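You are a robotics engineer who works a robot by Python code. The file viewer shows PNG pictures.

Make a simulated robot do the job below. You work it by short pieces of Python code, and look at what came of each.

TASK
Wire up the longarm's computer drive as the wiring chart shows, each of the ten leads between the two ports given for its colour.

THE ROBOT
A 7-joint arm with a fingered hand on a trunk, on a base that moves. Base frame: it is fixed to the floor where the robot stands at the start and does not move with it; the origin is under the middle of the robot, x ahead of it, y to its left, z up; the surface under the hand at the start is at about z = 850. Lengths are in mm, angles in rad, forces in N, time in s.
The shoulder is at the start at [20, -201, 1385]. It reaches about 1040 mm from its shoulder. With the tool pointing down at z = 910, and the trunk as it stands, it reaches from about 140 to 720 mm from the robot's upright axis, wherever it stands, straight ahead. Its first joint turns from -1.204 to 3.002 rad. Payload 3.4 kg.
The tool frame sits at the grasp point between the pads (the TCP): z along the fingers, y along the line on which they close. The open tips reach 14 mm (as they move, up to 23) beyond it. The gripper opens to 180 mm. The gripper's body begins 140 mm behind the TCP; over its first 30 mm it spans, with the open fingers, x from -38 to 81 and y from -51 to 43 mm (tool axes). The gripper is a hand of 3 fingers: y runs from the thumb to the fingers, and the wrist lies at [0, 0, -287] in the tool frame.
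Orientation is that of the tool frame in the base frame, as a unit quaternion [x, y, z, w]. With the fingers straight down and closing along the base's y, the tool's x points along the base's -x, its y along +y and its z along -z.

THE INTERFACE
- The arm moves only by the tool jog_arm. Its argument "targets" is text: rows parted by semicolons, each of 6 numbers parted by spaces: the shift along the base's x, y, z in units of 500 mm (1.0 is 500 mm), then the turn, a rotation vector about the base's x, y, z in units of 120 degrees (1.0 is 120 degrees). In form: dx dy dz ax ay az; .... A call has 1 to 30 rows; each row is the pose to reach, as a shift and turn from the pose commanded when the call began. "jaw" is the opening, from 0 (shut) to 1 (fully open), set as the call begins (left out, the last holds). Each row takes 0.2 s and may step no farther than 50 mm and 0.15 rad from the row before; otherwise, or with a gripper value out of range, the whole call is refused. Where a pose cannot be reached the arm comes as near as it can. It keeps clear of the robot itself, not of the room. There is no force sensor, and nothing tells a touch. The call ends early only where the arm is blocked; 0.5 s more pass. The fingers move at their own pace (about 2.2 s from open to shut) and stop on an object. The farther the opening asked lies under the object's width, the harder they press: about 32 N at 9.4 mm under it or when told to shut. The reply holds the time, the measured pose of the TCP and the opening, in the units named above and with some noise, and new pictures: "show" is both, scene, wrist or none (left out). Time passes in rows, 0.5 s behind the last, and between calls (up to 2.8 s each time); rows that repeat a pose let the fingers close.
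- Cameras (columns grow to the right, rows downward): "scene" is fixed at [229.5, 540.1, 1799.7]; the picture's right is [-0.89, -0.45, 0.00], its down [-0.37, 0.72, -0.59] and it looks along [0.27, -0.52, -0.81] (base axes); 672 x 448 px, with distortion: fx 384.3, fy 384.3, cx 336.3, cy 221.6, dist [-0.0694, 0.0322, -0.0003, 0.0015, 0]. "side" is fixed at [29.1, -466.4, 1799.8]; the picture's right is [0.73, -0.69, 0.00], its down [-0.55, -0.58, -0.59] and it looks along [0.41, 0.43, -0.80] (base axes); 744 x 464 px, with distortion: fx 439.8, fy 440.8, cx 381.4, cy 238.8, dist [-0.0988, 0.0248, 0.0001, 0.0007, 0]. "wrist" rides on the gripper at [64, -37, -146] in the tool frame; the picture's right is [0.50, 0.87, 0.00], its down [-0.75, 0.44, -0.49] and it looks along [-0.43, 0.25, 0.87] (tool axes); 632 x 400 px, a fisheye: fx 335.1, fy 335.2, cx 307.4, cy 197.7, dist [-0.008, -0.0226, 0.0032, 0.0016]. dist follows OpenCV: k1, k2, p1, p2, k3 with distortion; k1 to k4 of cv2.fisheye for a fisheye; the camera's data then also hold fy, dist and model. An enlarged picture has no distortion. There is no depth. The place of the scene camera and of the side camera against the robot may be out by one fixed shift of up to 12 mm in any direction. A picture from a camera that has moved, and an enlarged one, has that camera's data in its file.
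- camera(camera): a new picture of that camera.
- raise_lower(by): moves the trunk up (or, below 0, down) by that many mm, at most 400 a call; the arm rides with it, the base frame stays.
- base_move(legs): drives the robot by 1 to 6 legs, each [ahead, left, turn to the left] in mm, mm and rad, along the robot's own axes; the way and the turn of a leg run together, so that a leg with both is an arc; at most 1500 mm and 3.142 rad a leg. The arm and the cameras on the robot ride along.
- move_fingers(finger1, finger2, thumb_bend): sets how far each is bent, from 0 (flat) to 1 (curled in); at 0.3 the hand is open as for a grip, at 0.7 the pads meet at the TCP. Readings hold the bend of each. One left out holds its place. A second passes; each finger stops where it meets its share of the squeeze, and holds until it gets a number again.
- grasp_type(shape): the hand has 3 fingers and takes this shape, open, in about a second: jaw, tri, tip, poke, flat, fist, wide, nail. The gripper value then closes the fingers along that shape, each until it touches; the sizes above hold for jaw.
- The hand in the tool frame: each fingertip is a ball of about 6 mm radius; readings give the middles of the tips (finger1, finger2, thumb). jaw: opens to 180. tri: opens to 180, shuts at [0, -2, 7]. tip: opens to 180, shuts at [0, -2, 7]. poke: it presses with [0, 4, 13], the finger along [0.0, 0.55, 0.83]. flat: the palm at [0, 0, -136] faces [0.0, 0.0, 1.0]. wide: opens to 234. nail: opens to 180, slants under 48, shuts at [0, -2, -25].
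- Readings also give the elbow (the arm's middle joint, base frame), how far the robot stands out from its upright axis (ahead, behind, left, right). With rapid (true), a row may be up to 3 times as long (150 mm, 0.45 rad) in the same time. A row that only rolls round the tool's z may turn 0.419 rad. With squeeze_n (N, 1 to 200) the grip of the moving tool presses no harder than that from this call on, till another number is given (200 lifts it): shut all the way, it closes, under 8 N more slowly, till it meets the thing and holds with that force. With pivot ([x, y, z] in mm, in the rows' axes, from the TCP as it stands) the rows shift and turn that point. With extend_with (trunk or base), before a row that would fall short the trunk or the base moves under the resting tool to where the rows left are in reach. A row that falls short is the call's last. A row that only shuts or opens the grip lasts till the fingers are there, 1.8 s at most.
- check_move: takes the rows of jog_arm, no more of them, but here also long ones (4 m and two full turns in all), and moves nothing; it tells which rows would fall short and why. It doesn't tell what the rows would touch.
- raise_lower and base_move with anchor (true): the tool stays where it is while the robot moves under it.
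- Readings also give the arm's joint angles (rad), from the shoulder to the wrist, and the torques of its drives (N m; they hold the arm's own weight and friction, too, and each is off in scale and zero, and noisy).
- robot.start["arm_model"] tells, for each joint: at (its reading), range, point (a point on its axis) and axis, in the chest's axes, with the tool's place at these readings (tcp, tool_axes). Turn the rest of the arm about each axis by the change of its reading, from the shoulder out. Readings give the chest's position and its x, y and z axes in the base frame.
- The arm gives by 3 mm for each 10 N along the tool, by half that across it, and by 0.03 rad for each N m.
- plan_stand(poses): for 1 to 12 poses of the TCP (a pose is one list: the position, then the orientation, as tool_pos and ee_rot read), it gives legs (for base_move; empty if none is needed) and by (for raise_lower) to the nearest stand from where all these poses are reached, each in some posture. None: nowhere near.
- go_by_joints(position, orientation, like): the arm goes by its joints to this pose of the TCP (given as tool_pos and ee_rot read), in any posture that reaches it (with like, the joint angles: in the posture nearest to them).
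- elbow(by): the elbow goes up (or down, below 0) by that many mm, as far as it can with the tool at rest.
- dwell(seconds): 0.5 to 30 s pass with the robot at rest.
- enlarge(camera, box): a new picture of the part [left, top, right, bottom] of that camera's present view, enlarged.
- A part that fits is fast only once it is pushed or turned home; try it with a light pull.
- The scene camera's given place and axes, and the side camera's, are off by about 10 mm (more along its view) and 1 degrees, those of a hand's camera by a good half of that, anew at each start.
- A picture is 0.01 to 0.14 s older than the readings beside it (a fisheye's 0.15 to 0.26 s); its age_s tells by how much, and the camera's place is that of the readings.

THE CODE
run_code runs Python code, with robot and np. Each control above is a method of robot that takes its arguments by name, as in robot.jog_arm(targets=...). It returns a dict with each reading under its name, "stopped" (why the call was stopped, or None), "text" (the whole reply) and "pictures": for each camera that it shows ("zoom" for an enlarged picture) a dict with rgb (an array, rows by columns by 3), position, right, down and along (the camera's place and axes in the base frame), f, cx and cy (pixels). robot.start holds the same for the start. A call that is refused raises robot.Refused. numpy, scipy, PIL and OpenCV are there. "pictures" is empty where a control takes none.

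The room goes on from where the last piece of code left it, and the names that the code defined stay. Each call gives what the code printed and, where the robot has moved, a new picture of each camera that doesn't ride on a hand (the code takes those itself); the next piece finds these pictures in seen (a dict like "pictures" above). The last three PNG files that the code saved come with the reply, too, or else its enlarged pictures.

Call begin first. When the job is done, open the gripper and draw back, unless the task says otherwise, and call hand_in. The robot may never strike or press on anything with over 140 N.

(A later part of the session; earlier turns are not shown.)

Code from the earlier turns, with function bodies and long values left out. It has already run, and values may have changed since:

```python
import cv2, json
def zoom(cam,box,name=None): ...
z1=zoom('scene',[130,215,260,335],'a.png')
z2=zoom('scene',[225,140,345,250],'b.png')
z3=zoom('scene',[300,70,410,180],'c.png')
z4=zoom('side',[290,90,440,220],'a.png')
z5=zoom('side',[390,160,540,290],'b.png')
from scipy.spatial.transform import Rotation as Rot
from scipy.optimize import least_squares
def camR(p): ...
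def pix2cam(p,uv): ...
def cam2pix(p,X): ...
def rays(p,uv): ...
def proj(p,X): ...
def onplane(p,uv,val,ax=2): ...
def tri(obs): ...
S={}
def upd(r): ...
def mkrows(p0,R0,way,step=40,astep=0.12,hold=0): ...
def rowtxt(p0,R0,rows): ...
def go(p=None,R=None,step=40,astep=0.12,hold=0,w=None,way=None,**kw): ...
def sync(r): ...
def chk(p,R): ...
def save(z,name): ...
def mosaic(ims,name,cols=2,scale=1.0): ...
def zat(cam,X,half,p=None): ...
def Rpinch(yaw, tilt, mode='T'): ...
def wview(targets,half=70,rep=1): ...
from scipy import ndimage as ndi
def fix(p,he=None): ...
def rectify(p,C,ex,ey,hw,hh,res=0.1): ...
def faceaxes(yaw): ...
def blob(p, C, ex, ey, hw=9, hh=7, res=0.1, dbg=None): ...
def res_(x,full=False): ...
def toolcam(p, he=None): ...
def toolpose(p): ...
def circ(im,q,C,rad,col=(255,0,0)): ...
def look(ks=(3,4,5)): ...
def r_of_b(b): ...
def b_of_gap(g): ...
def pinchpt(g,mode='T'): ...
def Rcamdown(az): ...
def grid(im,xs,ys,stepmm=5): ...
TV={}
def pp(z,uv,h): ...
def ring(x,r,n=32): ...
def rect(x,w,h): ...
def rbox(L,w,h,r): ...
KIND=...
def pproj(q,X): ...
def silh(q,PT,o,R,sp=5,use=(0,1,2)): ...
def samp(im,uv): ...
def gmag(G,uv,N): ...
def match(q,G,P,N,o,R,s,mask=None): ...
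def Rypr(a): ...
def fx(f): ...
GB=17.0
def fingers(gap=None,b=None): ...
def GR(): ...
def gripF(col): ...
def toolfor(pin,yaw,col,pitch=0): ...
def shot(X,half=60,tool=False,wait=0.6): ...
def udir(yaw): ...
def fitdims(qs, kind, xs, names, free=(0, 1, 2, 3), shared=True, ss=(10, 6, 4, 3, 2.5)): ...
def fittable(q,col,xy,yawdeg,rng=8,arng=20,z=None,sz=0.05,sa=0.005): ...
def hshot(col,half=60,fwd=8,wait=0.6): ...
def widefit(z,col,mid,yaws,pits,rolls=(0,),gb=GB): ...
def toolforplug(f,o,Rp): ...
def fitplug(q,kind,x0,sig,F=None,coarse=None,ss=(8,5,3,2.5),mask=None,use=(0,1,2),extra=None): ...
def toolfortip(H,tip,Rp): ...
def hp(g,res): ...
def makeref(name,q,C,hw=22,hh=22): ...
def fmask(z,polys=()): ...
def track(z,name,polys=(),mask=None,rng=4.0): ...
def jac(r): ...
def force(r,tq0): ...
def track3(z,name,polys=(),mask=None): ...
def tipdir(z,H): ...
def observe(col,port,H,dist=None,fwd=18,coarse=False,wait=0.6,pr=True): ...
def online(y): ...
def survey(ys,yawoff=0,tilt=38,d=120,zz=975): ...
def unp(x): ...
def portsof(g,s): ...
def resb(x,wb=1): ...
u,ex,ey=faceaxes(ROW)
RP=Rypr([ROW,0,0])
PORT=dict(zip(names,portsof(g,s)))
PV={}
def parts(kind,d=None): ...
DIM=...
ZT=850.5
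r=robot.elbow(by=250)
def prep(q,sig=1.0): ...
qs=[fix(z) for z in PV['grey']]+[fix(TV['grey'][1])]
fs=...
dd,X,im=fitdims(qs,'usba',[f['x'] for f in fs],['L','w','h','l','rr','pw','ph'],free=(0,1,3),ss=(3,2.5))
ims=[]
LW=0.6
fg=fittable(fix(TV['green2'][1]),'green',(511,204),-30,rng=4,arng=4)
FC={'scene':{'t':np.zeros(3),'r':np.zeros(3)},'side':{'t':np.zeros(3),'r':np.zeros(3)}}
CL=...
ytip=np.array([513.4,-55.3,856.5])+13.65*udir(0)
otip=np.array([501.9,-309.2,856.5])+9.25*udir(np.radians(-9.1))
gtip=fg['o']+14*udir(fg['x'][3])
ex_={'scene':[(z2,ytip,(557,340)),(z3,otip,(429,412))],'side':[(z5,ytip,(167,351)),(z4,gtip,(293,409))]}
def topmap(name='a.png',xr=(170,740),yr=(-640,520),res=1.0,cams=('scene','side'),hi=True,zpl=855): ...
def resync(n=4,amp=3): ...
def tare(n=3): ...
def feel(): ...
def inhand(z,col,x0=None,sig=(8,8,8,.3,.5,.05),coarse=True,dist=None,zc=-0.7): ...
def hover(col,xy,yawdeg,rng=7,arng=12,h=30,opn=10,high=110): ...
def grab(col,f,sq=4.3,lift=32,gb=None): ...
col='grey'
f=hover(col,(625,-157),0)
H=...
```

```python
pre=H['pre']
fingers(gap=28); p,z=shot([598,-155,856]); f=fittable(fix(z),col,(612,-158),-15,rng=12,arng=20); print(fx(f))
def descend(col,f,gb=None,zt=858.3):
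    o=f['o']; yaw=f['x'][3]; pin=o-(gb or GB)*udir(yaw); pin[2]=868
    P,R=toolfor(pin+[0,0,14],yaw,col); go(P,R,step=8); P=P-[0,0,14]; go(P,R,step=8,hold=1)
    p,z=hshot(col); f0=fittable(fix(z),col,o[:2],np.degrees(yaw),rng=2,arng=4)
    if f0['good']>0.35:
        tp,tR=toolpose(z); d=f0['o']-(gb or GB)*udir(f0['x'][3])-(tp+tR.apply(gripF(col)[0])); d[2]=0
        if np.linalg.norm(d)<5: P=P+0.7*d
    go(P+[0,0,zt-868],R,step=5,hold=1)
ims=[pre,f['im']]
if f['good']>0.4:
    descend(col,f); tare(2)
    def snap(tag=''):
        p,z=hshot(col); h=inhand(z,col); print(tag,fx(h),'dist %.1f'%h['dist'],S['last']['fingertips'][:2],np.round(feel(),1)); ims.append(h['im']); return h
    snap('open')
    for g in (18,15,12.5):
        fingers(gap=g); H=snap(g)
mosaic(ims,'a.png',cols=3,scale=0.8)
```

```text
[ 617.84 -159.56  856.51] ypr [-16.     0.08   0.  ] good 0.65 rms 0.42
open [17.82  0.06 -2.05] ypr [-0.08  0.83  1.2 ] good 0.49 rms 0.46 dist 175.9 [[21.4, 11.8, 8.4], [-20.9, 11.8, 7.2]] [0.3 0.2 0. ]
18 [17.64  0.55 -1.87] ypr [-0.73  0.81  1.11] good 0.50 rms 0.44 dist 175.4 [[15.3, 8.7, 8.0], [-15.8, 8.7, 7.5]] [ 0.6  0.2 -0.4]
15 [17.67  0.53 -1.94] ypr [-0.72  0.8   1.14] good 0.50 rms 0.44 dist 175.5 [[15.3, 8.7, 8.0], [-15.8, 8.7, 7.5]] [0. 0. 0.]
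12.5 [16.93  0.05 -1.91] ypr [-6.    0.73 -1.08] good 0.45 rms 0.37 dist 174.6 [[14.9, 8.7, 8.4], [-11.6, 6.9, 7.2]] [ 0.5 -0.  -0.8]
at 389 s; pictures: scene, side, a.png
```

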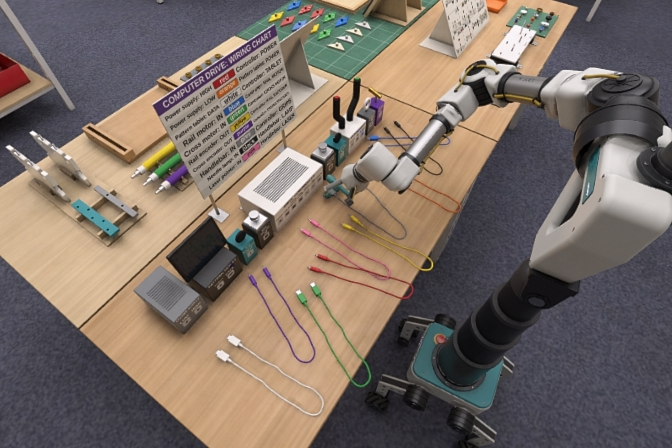

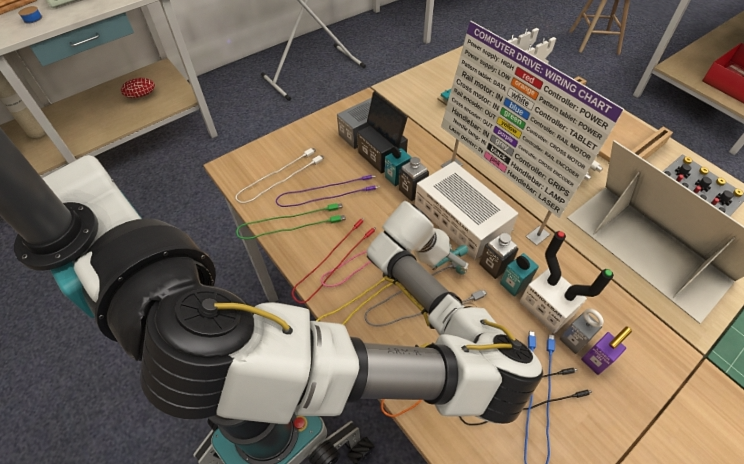

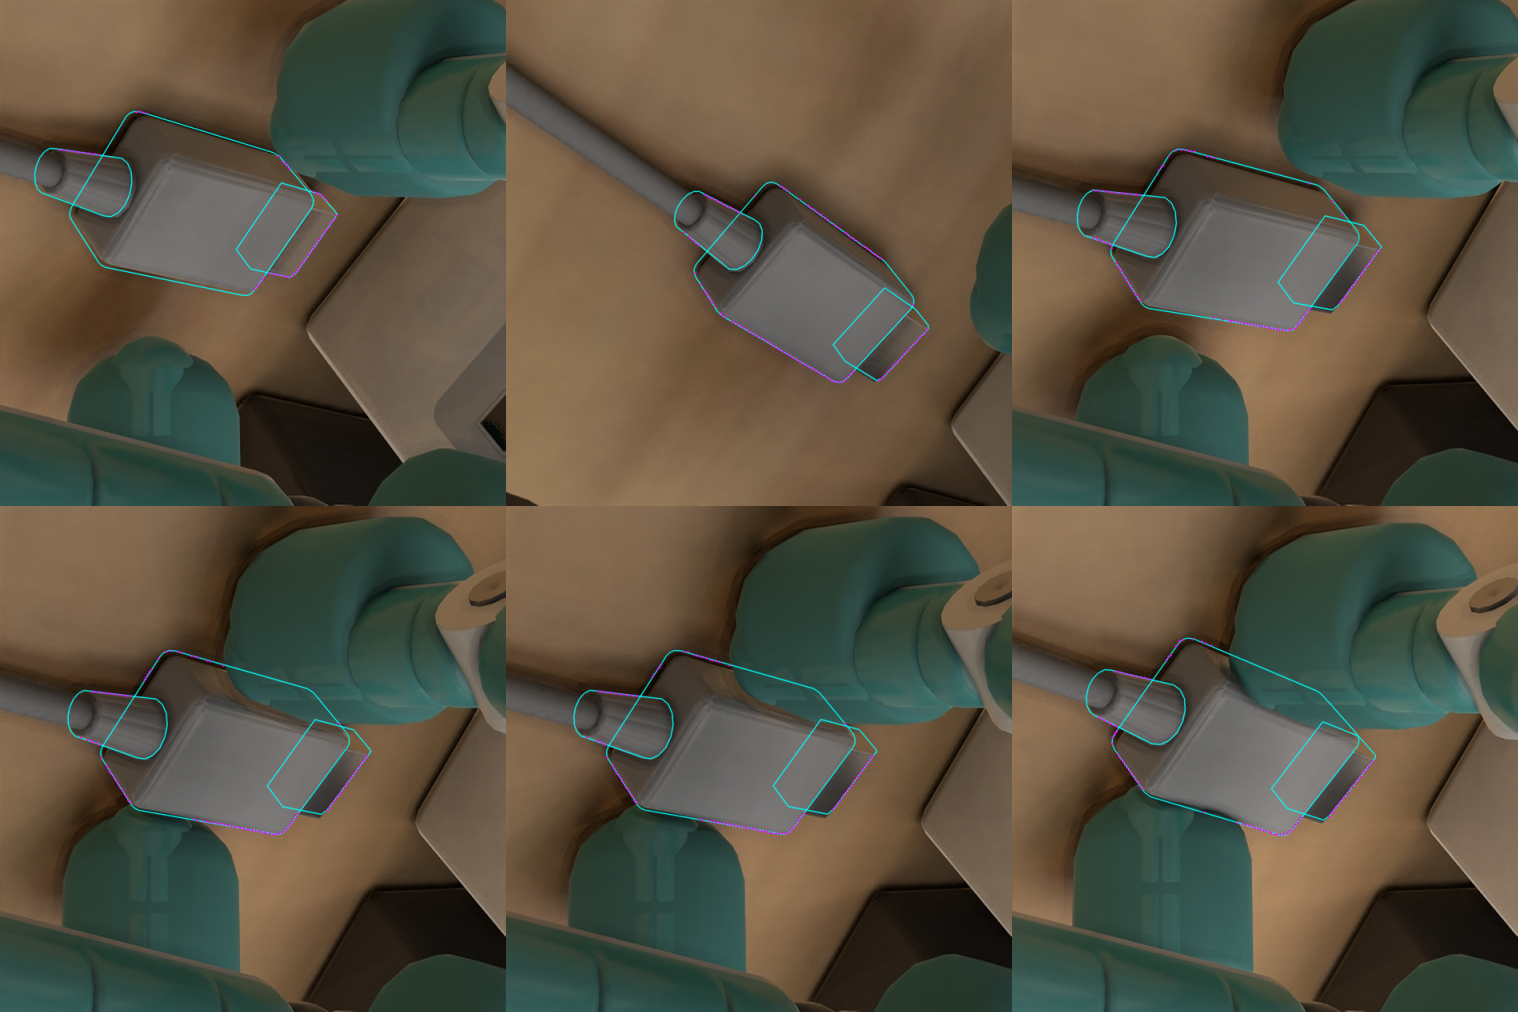

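```python
ims=[]
def snap(tag='',x0=None):
    p,z=hshot(col); h=inhand(z,col,x0); print(tag,fx(h),'dist %.1f'%h['dist'],S['last']['fingertips'][:2],S['last']['bend'],np.round(feel(),1)); ims.append(h['im']); return h
for dz in (0,2,4,8,16):
    go(S['p']+[0,0,dz],step=4,hold=1); H=snap(dz,H['x'])
robot.dwell(seconds=5); H=snap('wait',H['x'])
mosaic(ims,'a.png',cols=3,scale=0.7)
```

```text
0 [16.91  0.05 -1.92] ypr [-6.08  0.73 -1.05] good 0.44 rms 0.35 dist 174.6 [[14.9, 8.7, 8.4], [-11.6, 6.9, 7.2]] [0.65, 0.67, 1.0] [ 0.2 -0.1 -0.7]
2 [17.46 -0.97 -2.32] ypr [-8.29  2.65 -2.66] good 0.45 rms 0.42 dist 175.1 [[14.9, 8.7, 8.4], [-11.4, 7.3, 6.3]] [0.65, 0.67, 1.0] [0.  0.2 0.4]
4 [17.44 -0.91 -2.15] ypr [-8.17  2.29 -2.42] good 0.48 rms 0.41 dist 175.0 [[14.9, 8.7, 8.4], [-11.4, 7.3, 6.3]] [0.65, 0.67, 1.0] [-0.2  0.2  0.5]
8 [17.67 -1.03 -2.12] ypr [-8.35  1.59 -2.76] good 0.42 rms 0.41 dist 175.3 [[14.9, 8.7, 8.4], [-11.4, 7.3, 6.3]] [0.65, 0.67, 1.0] [ 1.1  0.1 -0.8]
16 [17.72 -0.96 -1.86] ypr [-8.3   1.22 -3.2 ] good 0.41 rms 0.36 dist 175.2 [[14.9, 8.7, 8.4], [-11.4, 7.3, 6.3]] [0.65, 0.67, 1.0] [ 0.7  0.1 -0.2]
wait [17.72 -0.97 -1.84] ypr [-8.31  1.13 -3.1 ] good 0.44 rms 0.38 dist 175.2 [[14.9, 8.7, 8.4], [-11.4, 7.3, 6.3]] [0.65, 0.67, 1.0] [0.4 0.1 0.1]
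at 402 s; pictures: scene, side, a.png
```

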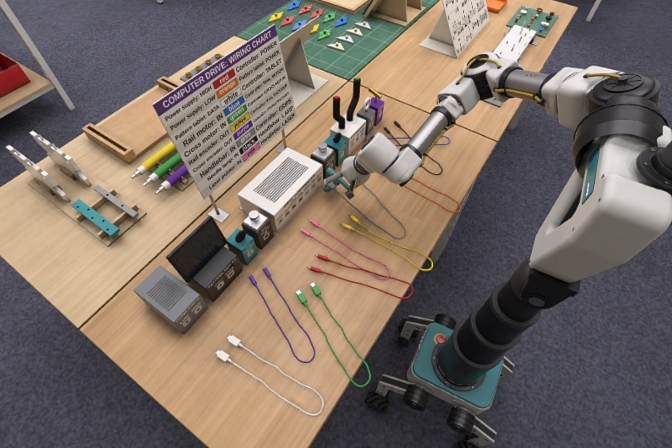

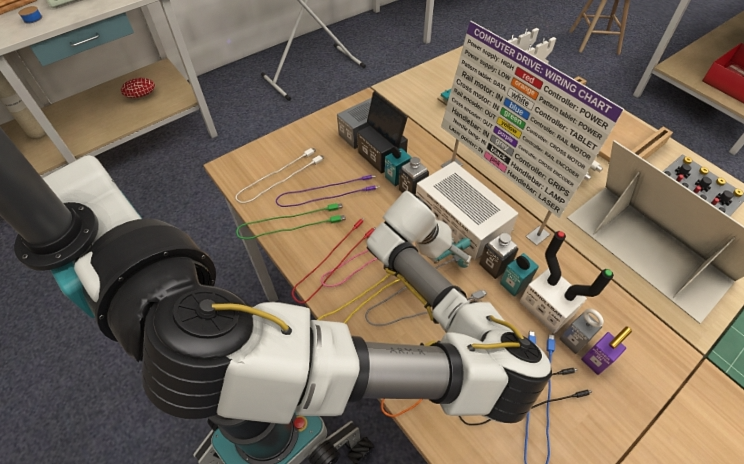

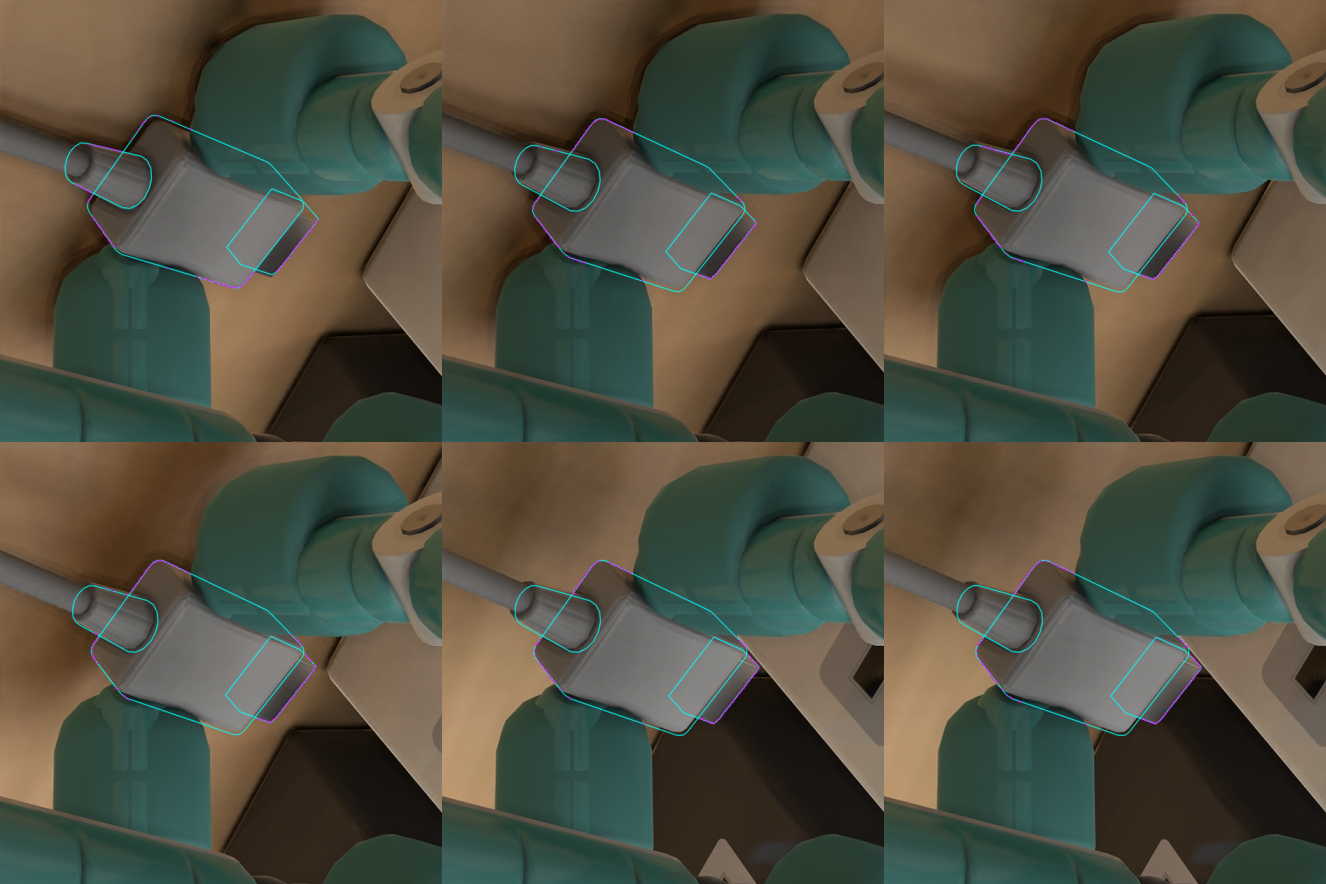

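```python
def shift(d,rv=None,H=None,hold=1,step=4):
    # move the plug tip by d (port axes), turning by rv (port axes) about the tip
    P=S['p']+RP.apply(d); R=S['R']
    if rv is not None:
        R=Rot.from_rotvec(RP.apply(rv))*S['R']; P=P+S['R'].apply(H['tip'])-R.apply(H['tip'])
    return go(P,R,step=step,hold=hold)
def align(col,port,H,stand=(-10,-5,-3.5),ang=True):
    H,e,a=observe(col,port,H)
    for k,s in enumerate(stand):
        rv=np.radians([0,-a[1],-a[0]]) if (ang and max(abs(a[0]),abs(a[1]))>1.0 and k<2) else None
        shift([s-e[0],-e[1],-e[2]],rv,H); H,e,a=observe(col,port,H)
    return H,e,a
def approach(col,port,H,d=18):
    Hn=dict(H); x=H['x'].copy(); x[5]=0; Hn['R']=gripF(col)[1]*Rypr(x[3:])
    P,R=toolfortip(Hn,PORT[port]-d*u,RP); return P,R
def crop(H): return H['im'][130:480,0:500]
port='GRIPS'; P,R=approach(col,port,H); go(P,R,step=8,hold=1); tare(2)
H,e,a=align(col,port,H); ims=[crop(H)]; tare(3)
for i in range(10):
    shift([1.0,0,0]); H,e,a=observe(col,port,H); ims.append(crop(H))
    if H['F'][0]>2.5: break
mosaic(ims[-6:],'a.png',cols=3)
```

```text
e [-18.31  -0.18  -0.29] ang [-1.   0.1 -3.3] hand [17.7 -1.2 -1.9] [-9.3  1.4 -3.1] g 0.47 ncc 0.84 dX -0.8 F [-0.  -0.1  0.1]
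e [-9.55  0.52  0.64] ang [-1.   0.1 -3.1] hand [17.8 -1.2 -1.8] [-9.3  1.2 -2.9] g 0.45 ncc 0.85 dX -1.7 F [ 0.6 -0.1 -0.4]
e [-5.14 -0.08 -0.58] ang [-0.9  0.  -3. ] hand [17.8 -1.1 -1.8] [-9.3  1.3 -2.9] g 0.48 ncc 0.87 dX -0.2 F [ 0.2 -0.  -0.1]
e [-3.67  0.42  0.85] ang [-0.6 -0.9 -2.4] hand [17.6 -1.1 -1.8] [-8.8  0.4 -2.2] g 0.45 ncc 0.88 dX -0.7 F [ 0.7  0.1 -0.8]
e [-3.19  0.27  0.44] ang [-0.7 -0.9 -2.7] hand [17.6 -1.1 -1.7] [-8.9  0.4 -2.5] g 0.46 ncc 0.88 dX -0.7 F [-0.6 -0.1  0.5]
e [-2.    0.2   0.71] ang [-0.6 -0.9 -2.8] hand [17.6 -1.1 -1.7] [-8.9  0.3 -2.6] g 0.46 ncc 0.88 dX 1.0 F [-0.3 -0.  -0. ]
e [-1.    0.09  0.13] ang [-0.8 -0.3 -2.8] hand [17.4 -1.2 -2. ] [-9.1  0.9 -2.6] g 0.50 ncc 0.90 dX 0.4 F [0.4 0.  0.1]
e [-0.57  0.02  0.01] ang [-0.9 -0.  -3. ] hand [17.3 -1.2 -2.2] [-9.2  1.2 -2.8] g 0.45 ncc 0.90 dX -0.6 F [ 1.5  0.1 -0.4]
e [ 0.07  0.01 -0.24] ang [-2.  -0.8 -3. ] hand [17.  -1.5 -2.3] [-10.4   0.5  -2.9] g 0.45 ncc 0.91 dX -0.9 F [1.2 0.  0.8]
e [ 0.45 -0.04 -0.34] ang [-1.  0. -3.] hand [16.8 -1.1 -2.8] [-9.3  1.3 -2.9] g 0.42 ncc 0.91 dX -0.3 F [ 2.6 -0.1 -0.5]
at 418 s; pictures: scene, side, a.png
```

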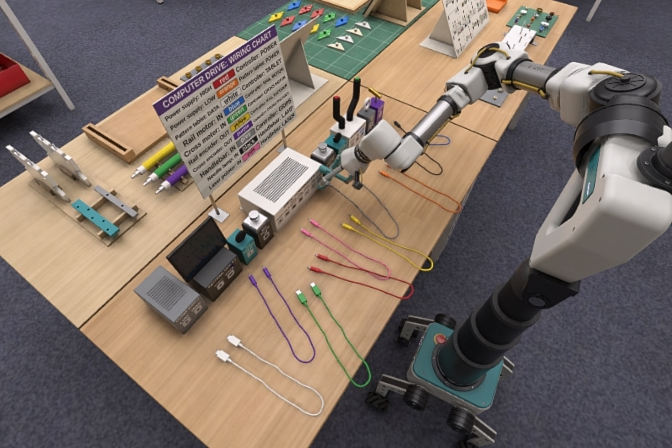

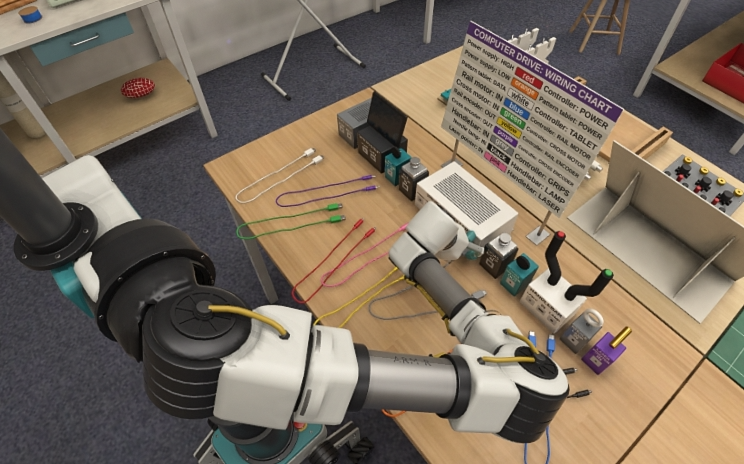

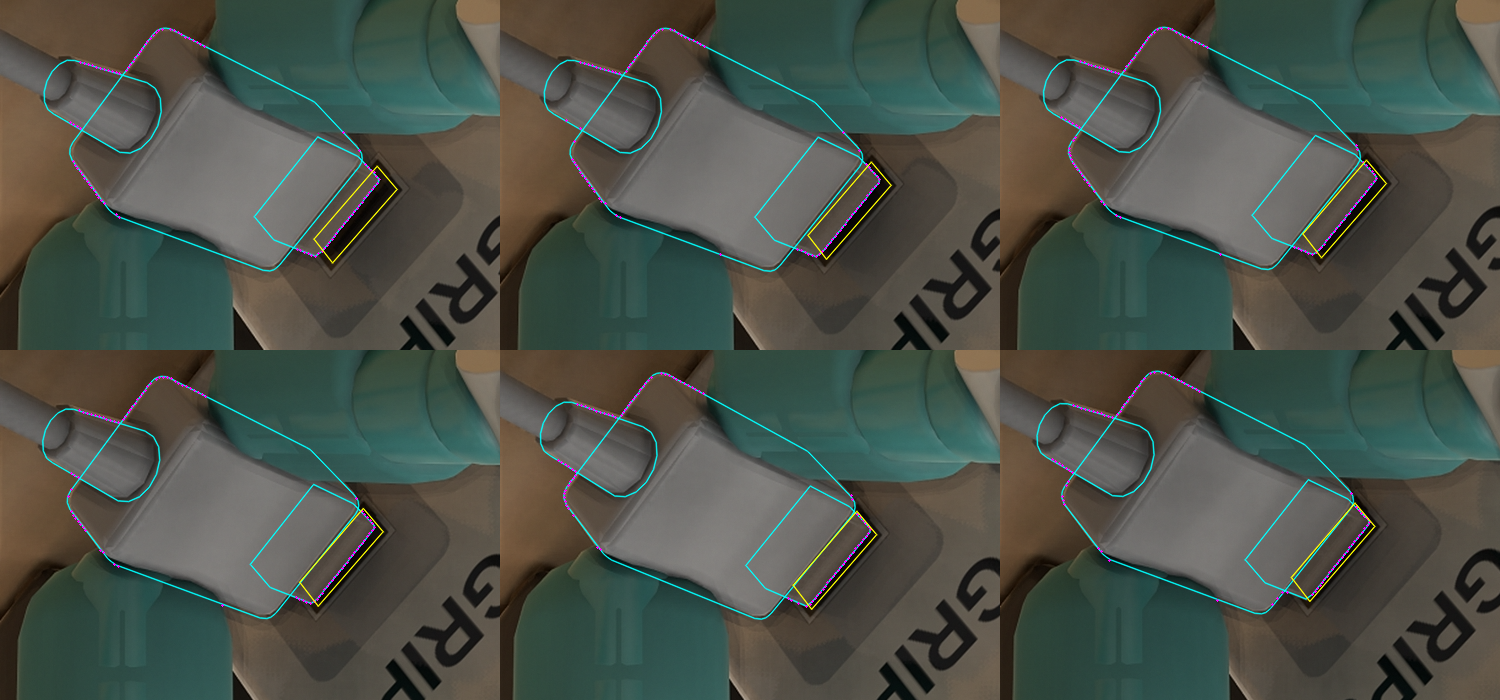

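```python
ims=[]
for i in range(12):
    shift([1.0,0,0]); H,e,a=observe(col,port,H); ims.append(crop(H))
    if H['F'][0]>8 or abs(a[0])>5: break
mosaic(ims[-6:],'a.png',cols=3)
```

```text
e [ 1.22 -0.13 -0.71] ang [-0.9 -0.8 -3.2] hand [16.4 -1.  -3. ] [-9.3  0.4 -2.9] g 0.47 ncc 0.92 dX -0.3 F [ 2.3 -0.1  0.7]
e [ 1.84 -0.25 -1.02] ang [-0.2 -1.5 -3.1] hand [16.  -0.8 -3.3] [-8.6 -0.3 -2.8] g 0.50 ncc 0.92 dX 0.2 F [ 3.1 -0.1  0.5]
e [ 1.85 -0.24 -1.03] ang [-0.3 -1.5 -3. ] hand [16.  -0.8 -3.3] [-8.7 -0.3 -2.8] g 0.50 ncc 0.91 dX 0.1 F [ 2.8 -0.2  1. ]
e [ 2.88 -0.6  -0.92] ang [-0.4 -1.7 -0.5] hand [15. -1. -4.] [-8.8 -0.6 -0.1] g 0.46 ncc 0.92 dX -1.5 F [3.8 0.1 0.4]
e [ 3.19 -0.68 -1.16] ang [-1.3 -2.2 -1.1] hand [14.8 -1.1 -4.2] [-9.6 -1.  -0.7] g 0.41 ncc 0.92 dX -1.6 F [ 2.8 -0.   1.3]
e [ 3.72 -0.79 -1.53] ang [-1.1 -3.3 -1.2] hand [14.  -1.2 -4.5] [-9.5 -2.1 -1. ] g 0.49 ncc 0.95 dX 0.1 F [3.9 0.  0.2]
e [ 4.   -0.87 -1.73] ang [-1.5 -4.  -1.3] hand [13.7 -1.4 -4.5] [-9.9 -2.8 -1.1] g 0.50 ncc 0.95 dX -0.9 F [3.8 0.1 0.4]
e [ 4.42 -1.05 -2.08] ang [-0.8 -4.8 -0.8] hand [13.1 -1.3 -4.8] [-9.2 -3.7 -0.5] g 0.49 ncc 0.96 dX -0.5 F [ 3.8 -0.   0.7]
e [ 4.96 -1.29 -2.51] ang [-1.4 -4.7 -0.6] hand [12.3 -1.6 -5.4] [-9.8 -3.5 -0.4] g 0.48 ncc 0.96 dX -1.2 F [ 2.9 -0.1  1.6]
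e [ 5.4  -1.56 -2.88] ang [-1.  -4.8  0.4] hand [11.8 -1.6 -5.8] [-9.5 -3.6  0.7] g 0.43 ncc 0.98 dX 0.1 F [ 4.5  0.1 -0.2]
e [ 5.71 -1.66 -3.14] ang [-1.2 -5.9  2.2] hand [11.1 -1.7 -6. ] [-9.5 -4.7  2.3] g 0.38 ncc 0.97 dX 0.1 F [3.9 0.1 0.3]
e [ 6.03 -1.71 -3.37] ang [ 0.1 -6.7  0.7] hand [10.6 -1.5 -6.2] [-8.3 -5.5  1. ] g 0.37 ncc 0.96 dX -1.4 F [4.2 0.  0.1]
at 432 s; pictures: scene, side, a.png
```

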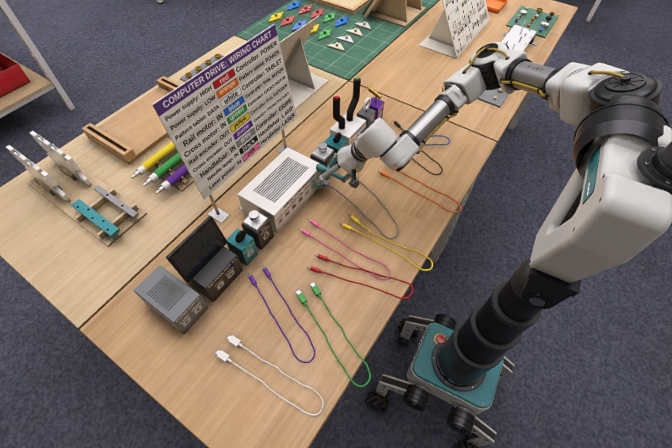

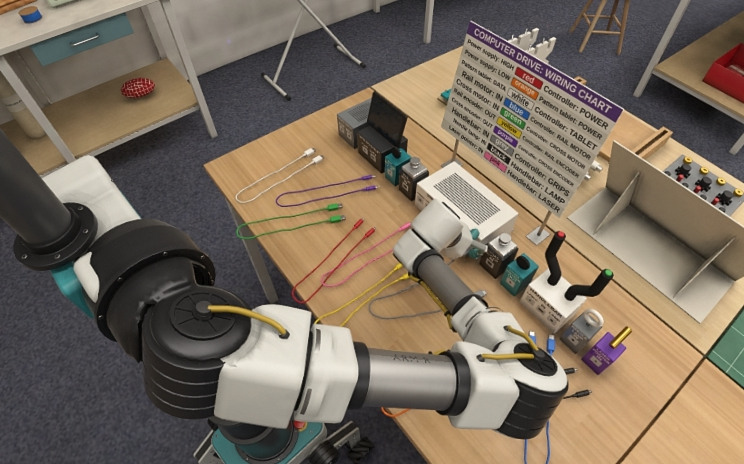

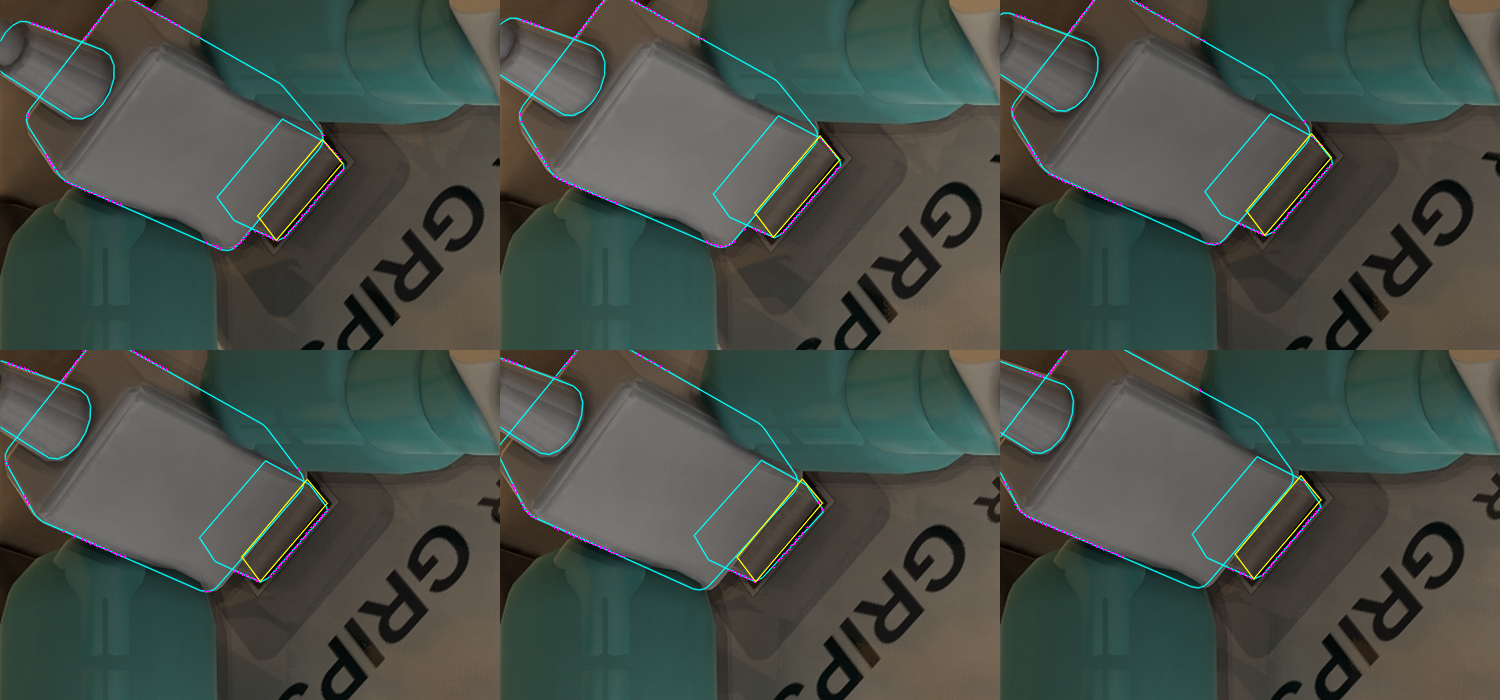

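```python
go(S['p']+RP.apply([-30,0,0]),step=4,hold=1)
p,z=hshot(col); H=inhand(z,col,[9,-1,-3,-0.16,-0.1,0]); print(fx(H),H['dist']); im0=H['im']
def putdown(col,H,xy,yawdeg,up=70):
    Hn=dict(H); x=H['x'].copy(); x[5]=0; Hn['R']=gripF(col)[1]*Rypr(x[3:])
    P,R=toolforplug(Hn,[xy[0],xy[1],ZT+6],Rypr([np.radians(yawdeg),0,0]))
    zb=(P+R.apply(gripF(col)[0]))[2]; P=P+[0,0,858.5-zb]
    go(np.r_[P[:2],max(S['p'][2],P[2]+15)],R,step=15,astep=0.08); go(P,R,step=6,hold=1)
    fingers(gap=DIM[KIND[col]]['w']+10); go(P+[0,0,up],step=15)
putdown(col,H,(600,-180),-6)
col='yellow'; f=hover(col,(513,-55),0); descend(col,f,zt=857.8); tare(2); ims=[im0]
snap('open'); fingers(gap=4.0); H=snap('closed')
for dz in (4,28):
    go(S['p']+[0,0,dz],step=4,hold=1); H=snap(dz,H['x'])
mosaic(ims,'a.png',cols=3,scale=0.7)
```

```text
[ 9.37  0.01 -0.98] ypr [-9.98 -2.3  -2.2 ] good 0.48 rms 0.52 169.45575165262687
hover [513.59 -56.42 856.45] ypr [-0.69  0.04 -0.01] good 0.90 rms 0.40 sync [-0.32  0.47  0.47] elbow [301.4, -407.6, 1207.0]
open [15.81  1.52 -0.92] ypr [ 0.05  0.25 -0.  ] good 0.98 rms 0.44 dist 173.0 [[17.2, 10.5, 7.6], [-17.9, 10.6, 6.7]] [0.64, 0.64, 1.0] [ 0.2  0.3 -0.2]
closed [16.27 -0.98 -1.97] ypr [-5.67  2.96 -0.  ] good 0.45 rms 0.38 dist 173.8 [[9.9, 8.5, 7.7], [-10.5, 7.6, 7.4]] [0.67, 0.67, 1.0] [ 0.7 -0.  -1.4]
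4 [16.71 -1.36 -0.96] ypr [-7.16 -0.9   0.  ] good 0.59 rms 0.47 dist 174.2 [[9.5, 10.1, 8.2], [-10.5, 7.6, 7.4]] [0.67, 0.67, 1.0] [ 0.7  0.2 -0.7]
28 [16.93 -1.63 -0.84] ypr [-7.69 -2.05  0.  ] good 0.64 rms 0.48 dist 174.6 [[9.5, 10.1, 8.2], [-10.5, 7.6, 7.4]] [0.67, 0.67, 1.0] [ 0.7  0.3 -0.2]
at 457 s; pictures: scene, side, a.png
```

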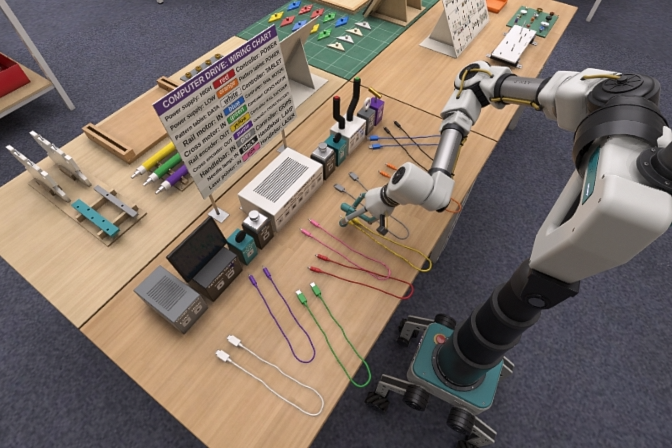

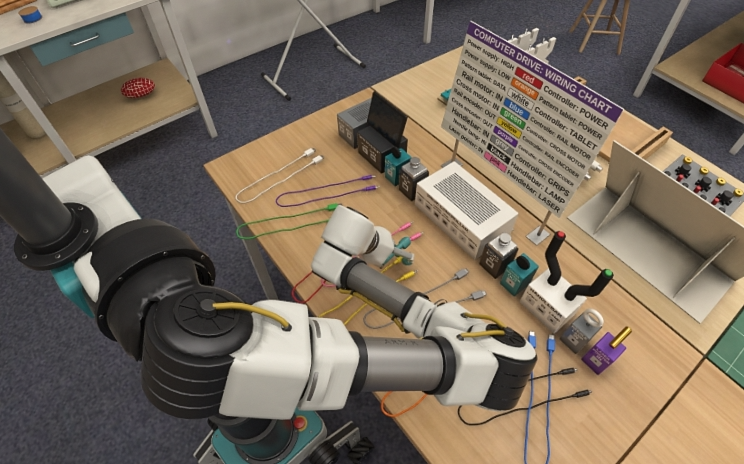

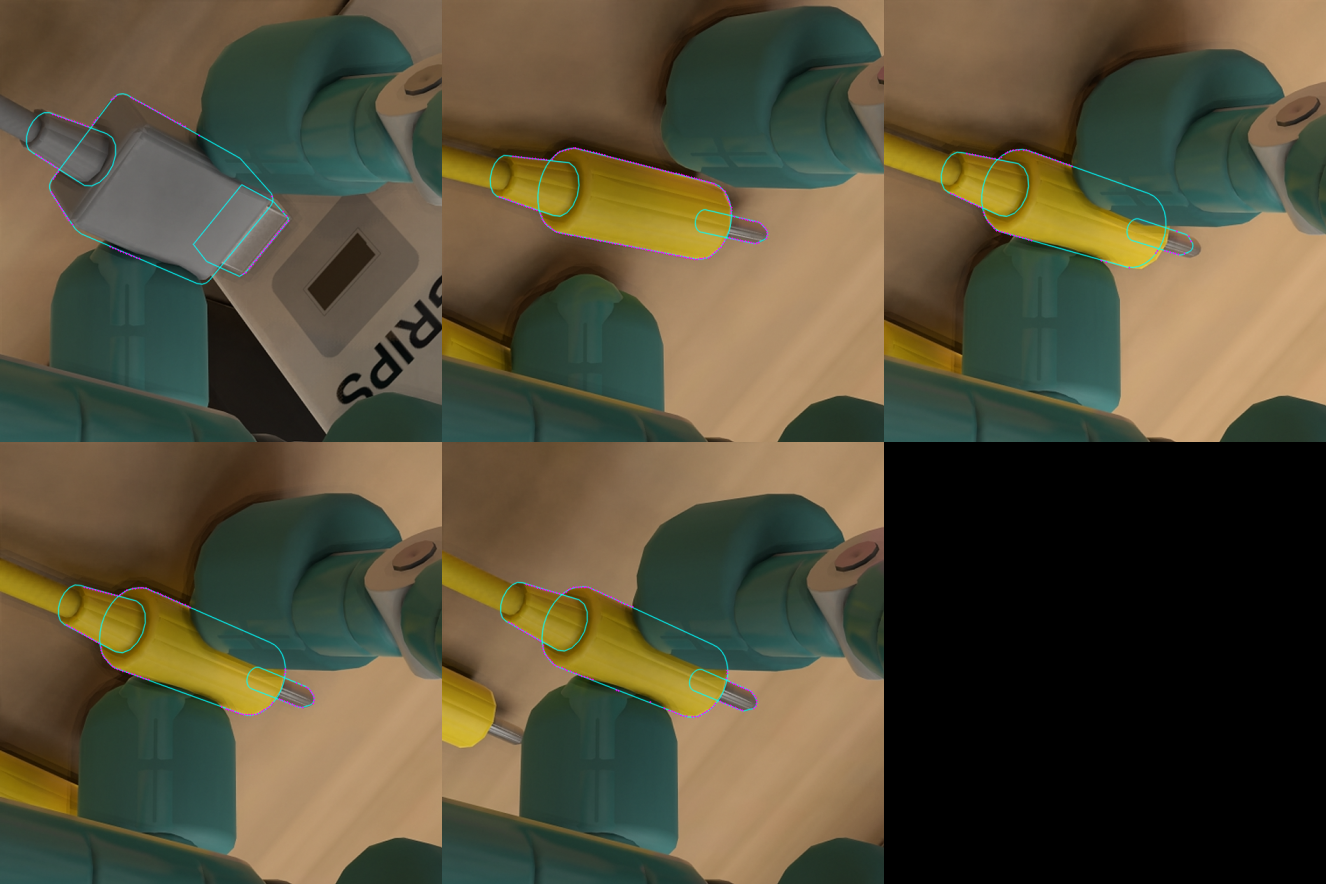

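```python
def inhand(z,col,x0=None,sig=(8,8,8,.3,.5,.05),coarse=True,pri=None,use=(0,1,2),ss=(8,5,3,2.5)):
    x0=np.array([GB,0,-1,0,0,0.]) if x0 is None else np.array(x0,float); x0[5]=0
    if KIND[col] in('jack','barrel'): sig=list(sig[:5])+[0.001]
    g=np.arange(-5,5.1,1.0); D=np.array([[a,b,0] for a in g for b in g])
    co=dict(ang=[np.radians([a,b,0]) for a in (-15,-10,-5,0,5,10,15) for b in (-12,-6,0,6,12)],pos=D,piv=GB) if coarse else None
    q=toolcam(z); y0,z0,sy,sz=pri or (0.3,-1.3,0.7,0.7)
    at=lambda x:(x[1]-x[0]*np.tan(x[3]),x[2]+x[0]*np.tan(x[4]))
    f=fitplug(q,KIND[col],x0,sig,F=gripF(col),coarse=co,extra=lambda x,o,R:[(at(x)[0]-y0)/sy,(at(x)[1]-z0)/sz],use=use,ss=ss)
    f['dist']=np.linalg.norm(f['o']+f['R'].apply([-GB,0,0])-q['position']); f['tip']=f['o']+f['R'].apply([DIM[KIND[col]]['l'],0,0]); f['at']=at(f['x'])
    return f
def observe(col,port,H,fwd=16,coarse=False,wait=0.6,pr=True,pin=True):
    p,z=hshot(col,62,fwd,wait); pri=H.get('pri'); H=inhand(z,col,H['x'],pri=pri,coarse=coarse,use=(0,1,2) if pin else (0,2))
    if H['good']<0.25 and not coarse:
        H2=inhand(z,col,H['x'],pri=pri,coarse=True,use=(0,1,2) if pin else (0,2)); H=H2 if H2['good']>H['good'] else H
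    H['pri']=pri
    X,sc,vis=track3(z,port,H['polys']); tp,tR=toolpose(z)
    e=RP.inv().apply(tp+tR.apply(H['tip'])-X); a=np.degrees((RP.inv()*tR*H['R']).as_euler('ZYX'))
    im=H['im']; q=fix(z); d=DIM[KIND[col]]
    uv=proj(q,[X+a_*ex*d['pw']/2+b_*ey*d['ph']/2 for a_,b_ in((-1,-1),(1,-1),(1,1),(-1,1))]); cv2.polylines(im,[np.round(uv*16).astype(np.int32)],True,(255,255,0),1,cv2.LINE_AA,4)
    F=feel()
    if pr: print('e',e,'ang',np.round(a,1),'hand %.1f'%H['x'][0],np.round(H['at'],1),np.round(np.degrees(H['x'][3:5]),1),'g %.2f ncc %.2f'%(H['good'],sc),'F',np.round(F,1))
    H['z']=z; H['F']=F; H['ray']=tipdir(z,H); H['X']=X; H['ncc']=sc
    return H,e,a
def align(col,port,H,stand=(-10,-5,-3.5),ang=True):
    H['pri']=None; H,e,a=observe(col,port,H,coarse=True); ats=[H['at']]
    for k,s in enumerate(stand):
        rv=np.radians([0,-a[1],-a[0]]) if (ang and max(abs(a[0]),abs(a[1]))>1.0 and k<2) else None
        shift([s-e[0],-e[1],-e[2]],rv,H)
        if k==len(stand)-1 or k==2: m=np.mean(ats,0); H['pri']=(m[0],m[1],0.4,0.15)
        H,e,a=observe(col,port,H); ats.append(H['at'])
    return H,e,a
port='RE'; P,R=approach(col,port,H); go(P,R,step=12,hold=1); tare(2)
H,e,a=align(col,port,H); ims=[crop(H)]; tare(3)
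for i in range(22):
    shift([1.0,0,0]); H,e,a=observe(col,port,H,pin=e[0]<-1.5); ims.append(crop(H))
    if H['F'][0]>4 or abs(a[0])>6: break
mosaic(ims[-6:],'a.png',cols=3)
```

```text
e [-19.41  -1.88  -6.01] ang [-4.9 11.5 -0.1] hand 15.5 [ 1. -2.] [-12.4   9.2] g 0.30 ncc 0.95 F [0.2 0.2 0.1]
e [-10.22   0.36  -1.2 ] ang [-0.3  0.4  0.5] hand 15.5 [ 1.1 -2. ] [-12.7   9.7] g 0.32 ncc 0.92 F [-1.3 -0.5  0.4]
e [-4.85  0.27  0.51] ang [-0.1  0.5  0.5] hand 15.4 [ 1.2 -2. ] [-12.5   9.8] g 0.29 ncc 0.93 F [-1.  -0.5  0.5]
e [-3.78 -0.7   0.15] ang [-0.   0.4  0.5] hand 15.4 [ 1.2 -2. ] [-12.5   9.8] g 0.33 ncc 0.94 F [-0.3 -0.2 -0. ]
e [-3.3  -0.65 -0.18] ang [-0.   0.4  0.5] hand 15.4 [ 1.2 -2. ] [-12.6   9.8] g 0.32 ncc 0.94 F [-0.2  0.  -0.1]
e [-1.85 -0.08  0.58] ang [-0.1  0.3  0.5] hand 15.4 [ 1.2 -2. ] [-12.6   9.7] g 0.30 ncc 0.93 F [-1.2 -0.2  1. ]
e [-1.71 -0.04  0.16] ang [-0.4 -0.1  0.5] hand 15.1 [ 1.3 -2. ] [-12.8   9.4] g 0.28 ncc 0.93 F [ 0.3 -0.1  0.8]
e [-1.8  -0.45  0.14] ang [ 0.2 -0.5  0.5] hand 14.5 [ 1.4 -2. ] [-12.3   8.9] g 0.28 ncc 0.91 F [ 1.9 -0.2  0.3]
e [-2.47  0.34  0.34] ang [-0.7 -0.2  0.6] hand 13.0 [ 1.9 -2. ] [-13.2   9.2] g 0.26 ncc 0.92 F [ 2.1 -0.2  1.1]
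e [-2.77  0.14 -0.01] ang [-1.3 -0.2  0.7] hand 12.0 [ 2.1 -2.1] [-13.8   9.1] g 0.25 ncc 0.90 F [3.8 0.2 0.6]
e [-2.84 -0.71  0.14] ang [-2.6 -1.1  0.9] hand 11.4 [ 1.9 -2. ] [-15.1   8.1] g 0.21 ncc 0.90 F [ 3.5 -0.1  1.1]
e [-1.66  0.33  7.33] ang [ -0.7 -16.    0.6] hand 12.6 [ 1.8 -2.1] [-13.1  -6.6] g 0.61 ncc 0.98 F [ 3.7 -0.2  1.8]
e [-1.66  0.32  7.31] ang [ -0.9 -15.9   0.6] hand 12.5 [ 1.8 -2.1] [-13.3  -6.5] g 0.57 ncc 0.97 F [ 4.3 -0.2  1.5]
at 478 s; pictures: scene, side, a.png
```

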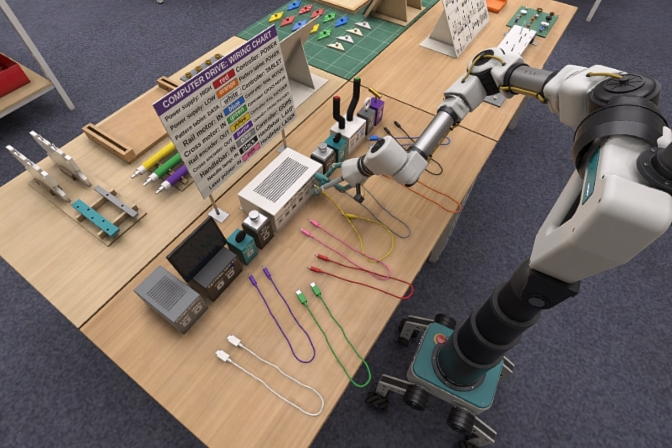

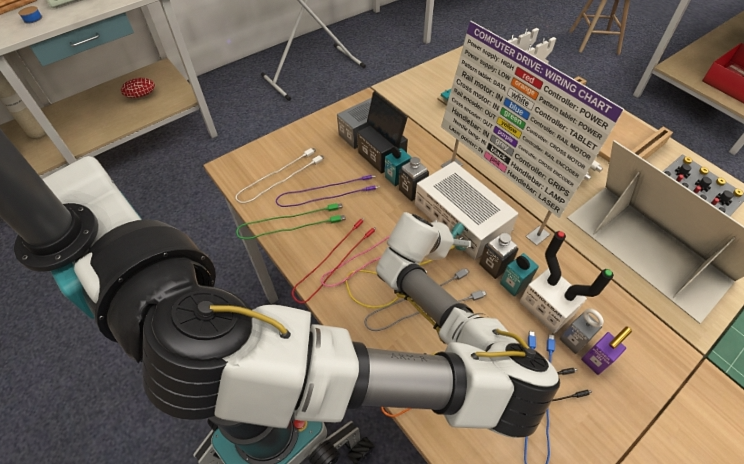

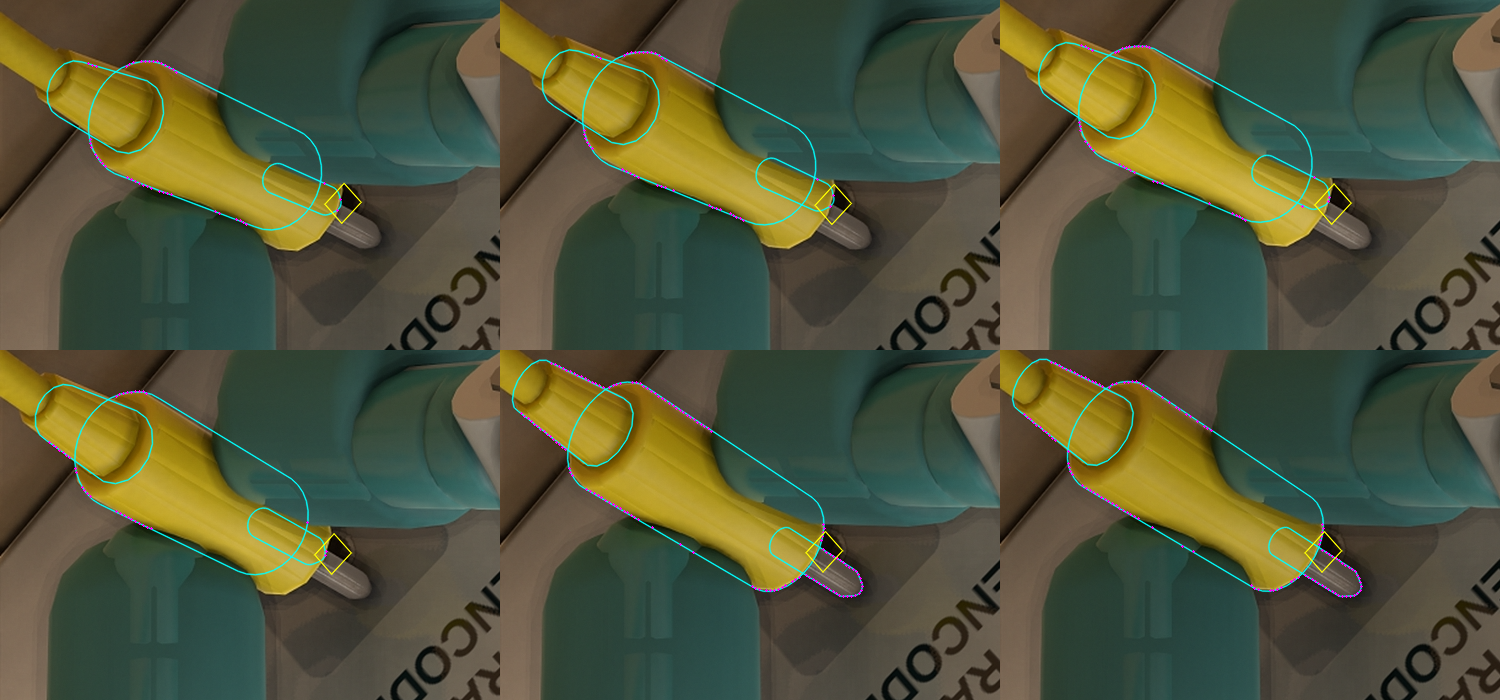

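```python
def coarse_c(q,kind,x,F,angs,D,piv,use,n=3):
    PT=parts(kind); Fo,FR=F; G2=prep(q,2.0); tf=G2[3].astype(np.float32); res=[]
    for da in angs:
        xx=x+np.r_[0,0,0,da]; xx[:3]+=Rypr(xx[3:]).apply([piv,0,0])-Rypr(x[3:]).apply([piv,0,0])
        o,R=Fo+FR.apply(xx[:3]),FR*Rypr(xx[3:]); P,N,I,_=silh(q,PT,o,R,7,use)
        uv=pproj(q,(o+R.apply(P))[None]+FR.apply(D)[:,None]); tl=samp(tf,uv-N*5)[...,0]
        sc=(np.sqrt(np.minimum(gmag(G2,uv,np.broadcast_to(N,uv.shape)),3))*(1-tl)).mean(1); j=sc.argmax(); res.append((sc[j],xx+np.r_[D[j],0,0,0]))
    res.sort(key=lambda a:-a[0]); return [r_[1] for r_ in res[:n]]
def inhand(z,col,x0=None,sig=(8,8,8,.3,.5,.05),coarse=True,pri=None,use=(0,1,2),ss=(6,4,2.5)):
    x0=np.array([GB,0,-1,0,0,0.]) if x0 is None else np.array(x0,float); x0[5]=0
    if KIND[col] in('jack','barrel'): sig=list(sig[:5])+[0.001]
    q=toolcam(z); y0,z0,sy,sz=pri or (0.3,-1.3,0.7,0.7); F=gripF(col)
    at=lambda x:(x[1]-x[0]*np.tan(x[3]),x[2]+x[0]*np.tan(x[4]))
    starts=[x0]
    if coarse:
        D=np.array([[a,b,0] for a in np.arange(-6,6.1,0.75) for b in np.arange(-4,4.1,0.75)])
        starts+=coarse_c(q,KIND[col],x0,F,[np.radians([a,b,0]) for a in range(-15,16,3) for b in (-12,-8,-4,0,4,8,12)],D,x0[0],use)
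    fs=[fitplug(q,KIND[col],x,sig,F=F,extra=lambda x,o,R:[(at(x)[0]-y0)/sy,(at(x)[1]-z0)/sz],use=use,ss=ss) for x in starts]
    f=max(fs,key=lambda f:f['good'])
    f['dist']=np.linalg.norm(f['o']+f['R'].apply([-GB,0,0])-q['position']); f['tip']=f['o']+f['R'].apply([DIM[KIND[col]]['l'],0,0]); f['at']=at(f['x'])
    return f
def observe(col,port,H,fwd=16,coarse=False,wait=0.6,pr=True,pin=True):
    p,z=hshot(col,62,fwd,wait); pri=H.get('pri'); use=(0,1,2) if pin else (0,2); g0=H['good']; x0=H['x']
    H=inhand(z,col,x0,pri=pri,coarse=coarse,use=use)
    if (H['good']<0.38 or H['good']<0.8*g0) and not coarse: H=inhand(z,col,x0,pri=pri,coarse=True,use=use)
    H['pri']=pri
    X,sc,vis=track3(z,port,H['polys']); tp,tR=toolpose(z)
    e=RP.inv().apply(tp+tR.apply(H['tip'])-X); a=np.degrees((RP.inv()*tR*H['R']).as_euler('ZYX'))
    im=H['im']; q=fix(z); d=DIM[KIND[col]]
    uv=proj(q,[X+a_*ex*d['pw']/2+b_*ey*d['ph']/2 for a_,b_ in((-1,-1),(1,-1),(1,1),(-1,1))]); cv2.polylines(im,[np.round(uv*16).astype(np.int32)],True,(255,255,0),1,cv2.LINE_AA,4)
    F=feel()
    if pr: print('e',e,'ang',np.round(a,1),'hand %.1f'%H['x'][0],np.round(H['at'],1),np.round(np.degrees(H['x'][3:5]),1),'g %.2f ncc %.2f'%(H['good'],sc),'F',np.round(F,1))
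    H['z']=z; H['F']=F; H['ray']=tipdir(z,H); H['X']=X; H['ncc']=sc
    return H,e,a
H['pri']=None; ims=[]
for i in range(5):
    H,e,a=observe(col,port,H); ims.append(crop(H)); print(S['last']['fingertips'][:2]); shift([-3,0,0])
H,e,a=observe(col,port,H); ims.append(crop(H))
mosaic(ims[-6:],'a.png',cols=3)
```

```text
e [-1.32  0.25  7.15] ang [ -0.8 -16.1   0.6] hand 12.8 [ 1.7 -2.4] [-13.2  -6.8] g 0.63 ncc 0.97 F [ 4.9 -0.1  1.2]
[[10.0, 8.5, 8.8], [-8.5, 4.2, 6.2]]
e [-1.33  0.21  7.15] ang [ -0.  -13.8   0.5] hand 13.4 [ 1.7 -2.4] [-12.5  -4.5] g 0.64 ncc 0.97 F [ 3.2  0.  -0.3]
[[10.0, 8.5, 8.8], [-7.5, 4.8, 5.9]]
e [-2.93 -4.35  7.23] ang [ -8.3 -13.6   1.9] hand 14.7 [ 1.4 -2.1] [-20.5  -4.4] g 0.57 ncc 0.96 F [ 0.8  0.3 -0.8]
[[9.3, 11.2, 8.9], [-8.8, 4.5, 6.8]]
e [-5.53 -4.52  6.65] ang [ -8.6 -13.9   1.9] hand 14.8 [ 1.4 -2.2] [-20.8  -4.8] g 0.54 ncc 0.97 F [ 0.8  0.3 -0.6]
[[9.3, 11.2, 8.9], [-8.8, 4.5, 6.8]]
e [-8.5  -4.64  7.34] ang [ -8.8 -14.    1.9] hand 14.8 [ 1.4 -2.2] [-20.9  -4.8] g 0.57 ncc 0.97 F [ 0.4  0.1 -0.5]
[[9.3, 11.2, 8.9], [-8.8, 4.5, 6.8]]
e [-11.67  -4.7    7.04] ang [ -8.8 -14.2   2. ] hand 14.8 [ 1.4 -2.2] [-20.9  -4.9] g 0.57 ncc 0.96 F [ 0.1  0.3 -0.5]
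at 485 s; pictures: scene, side, a.png
```

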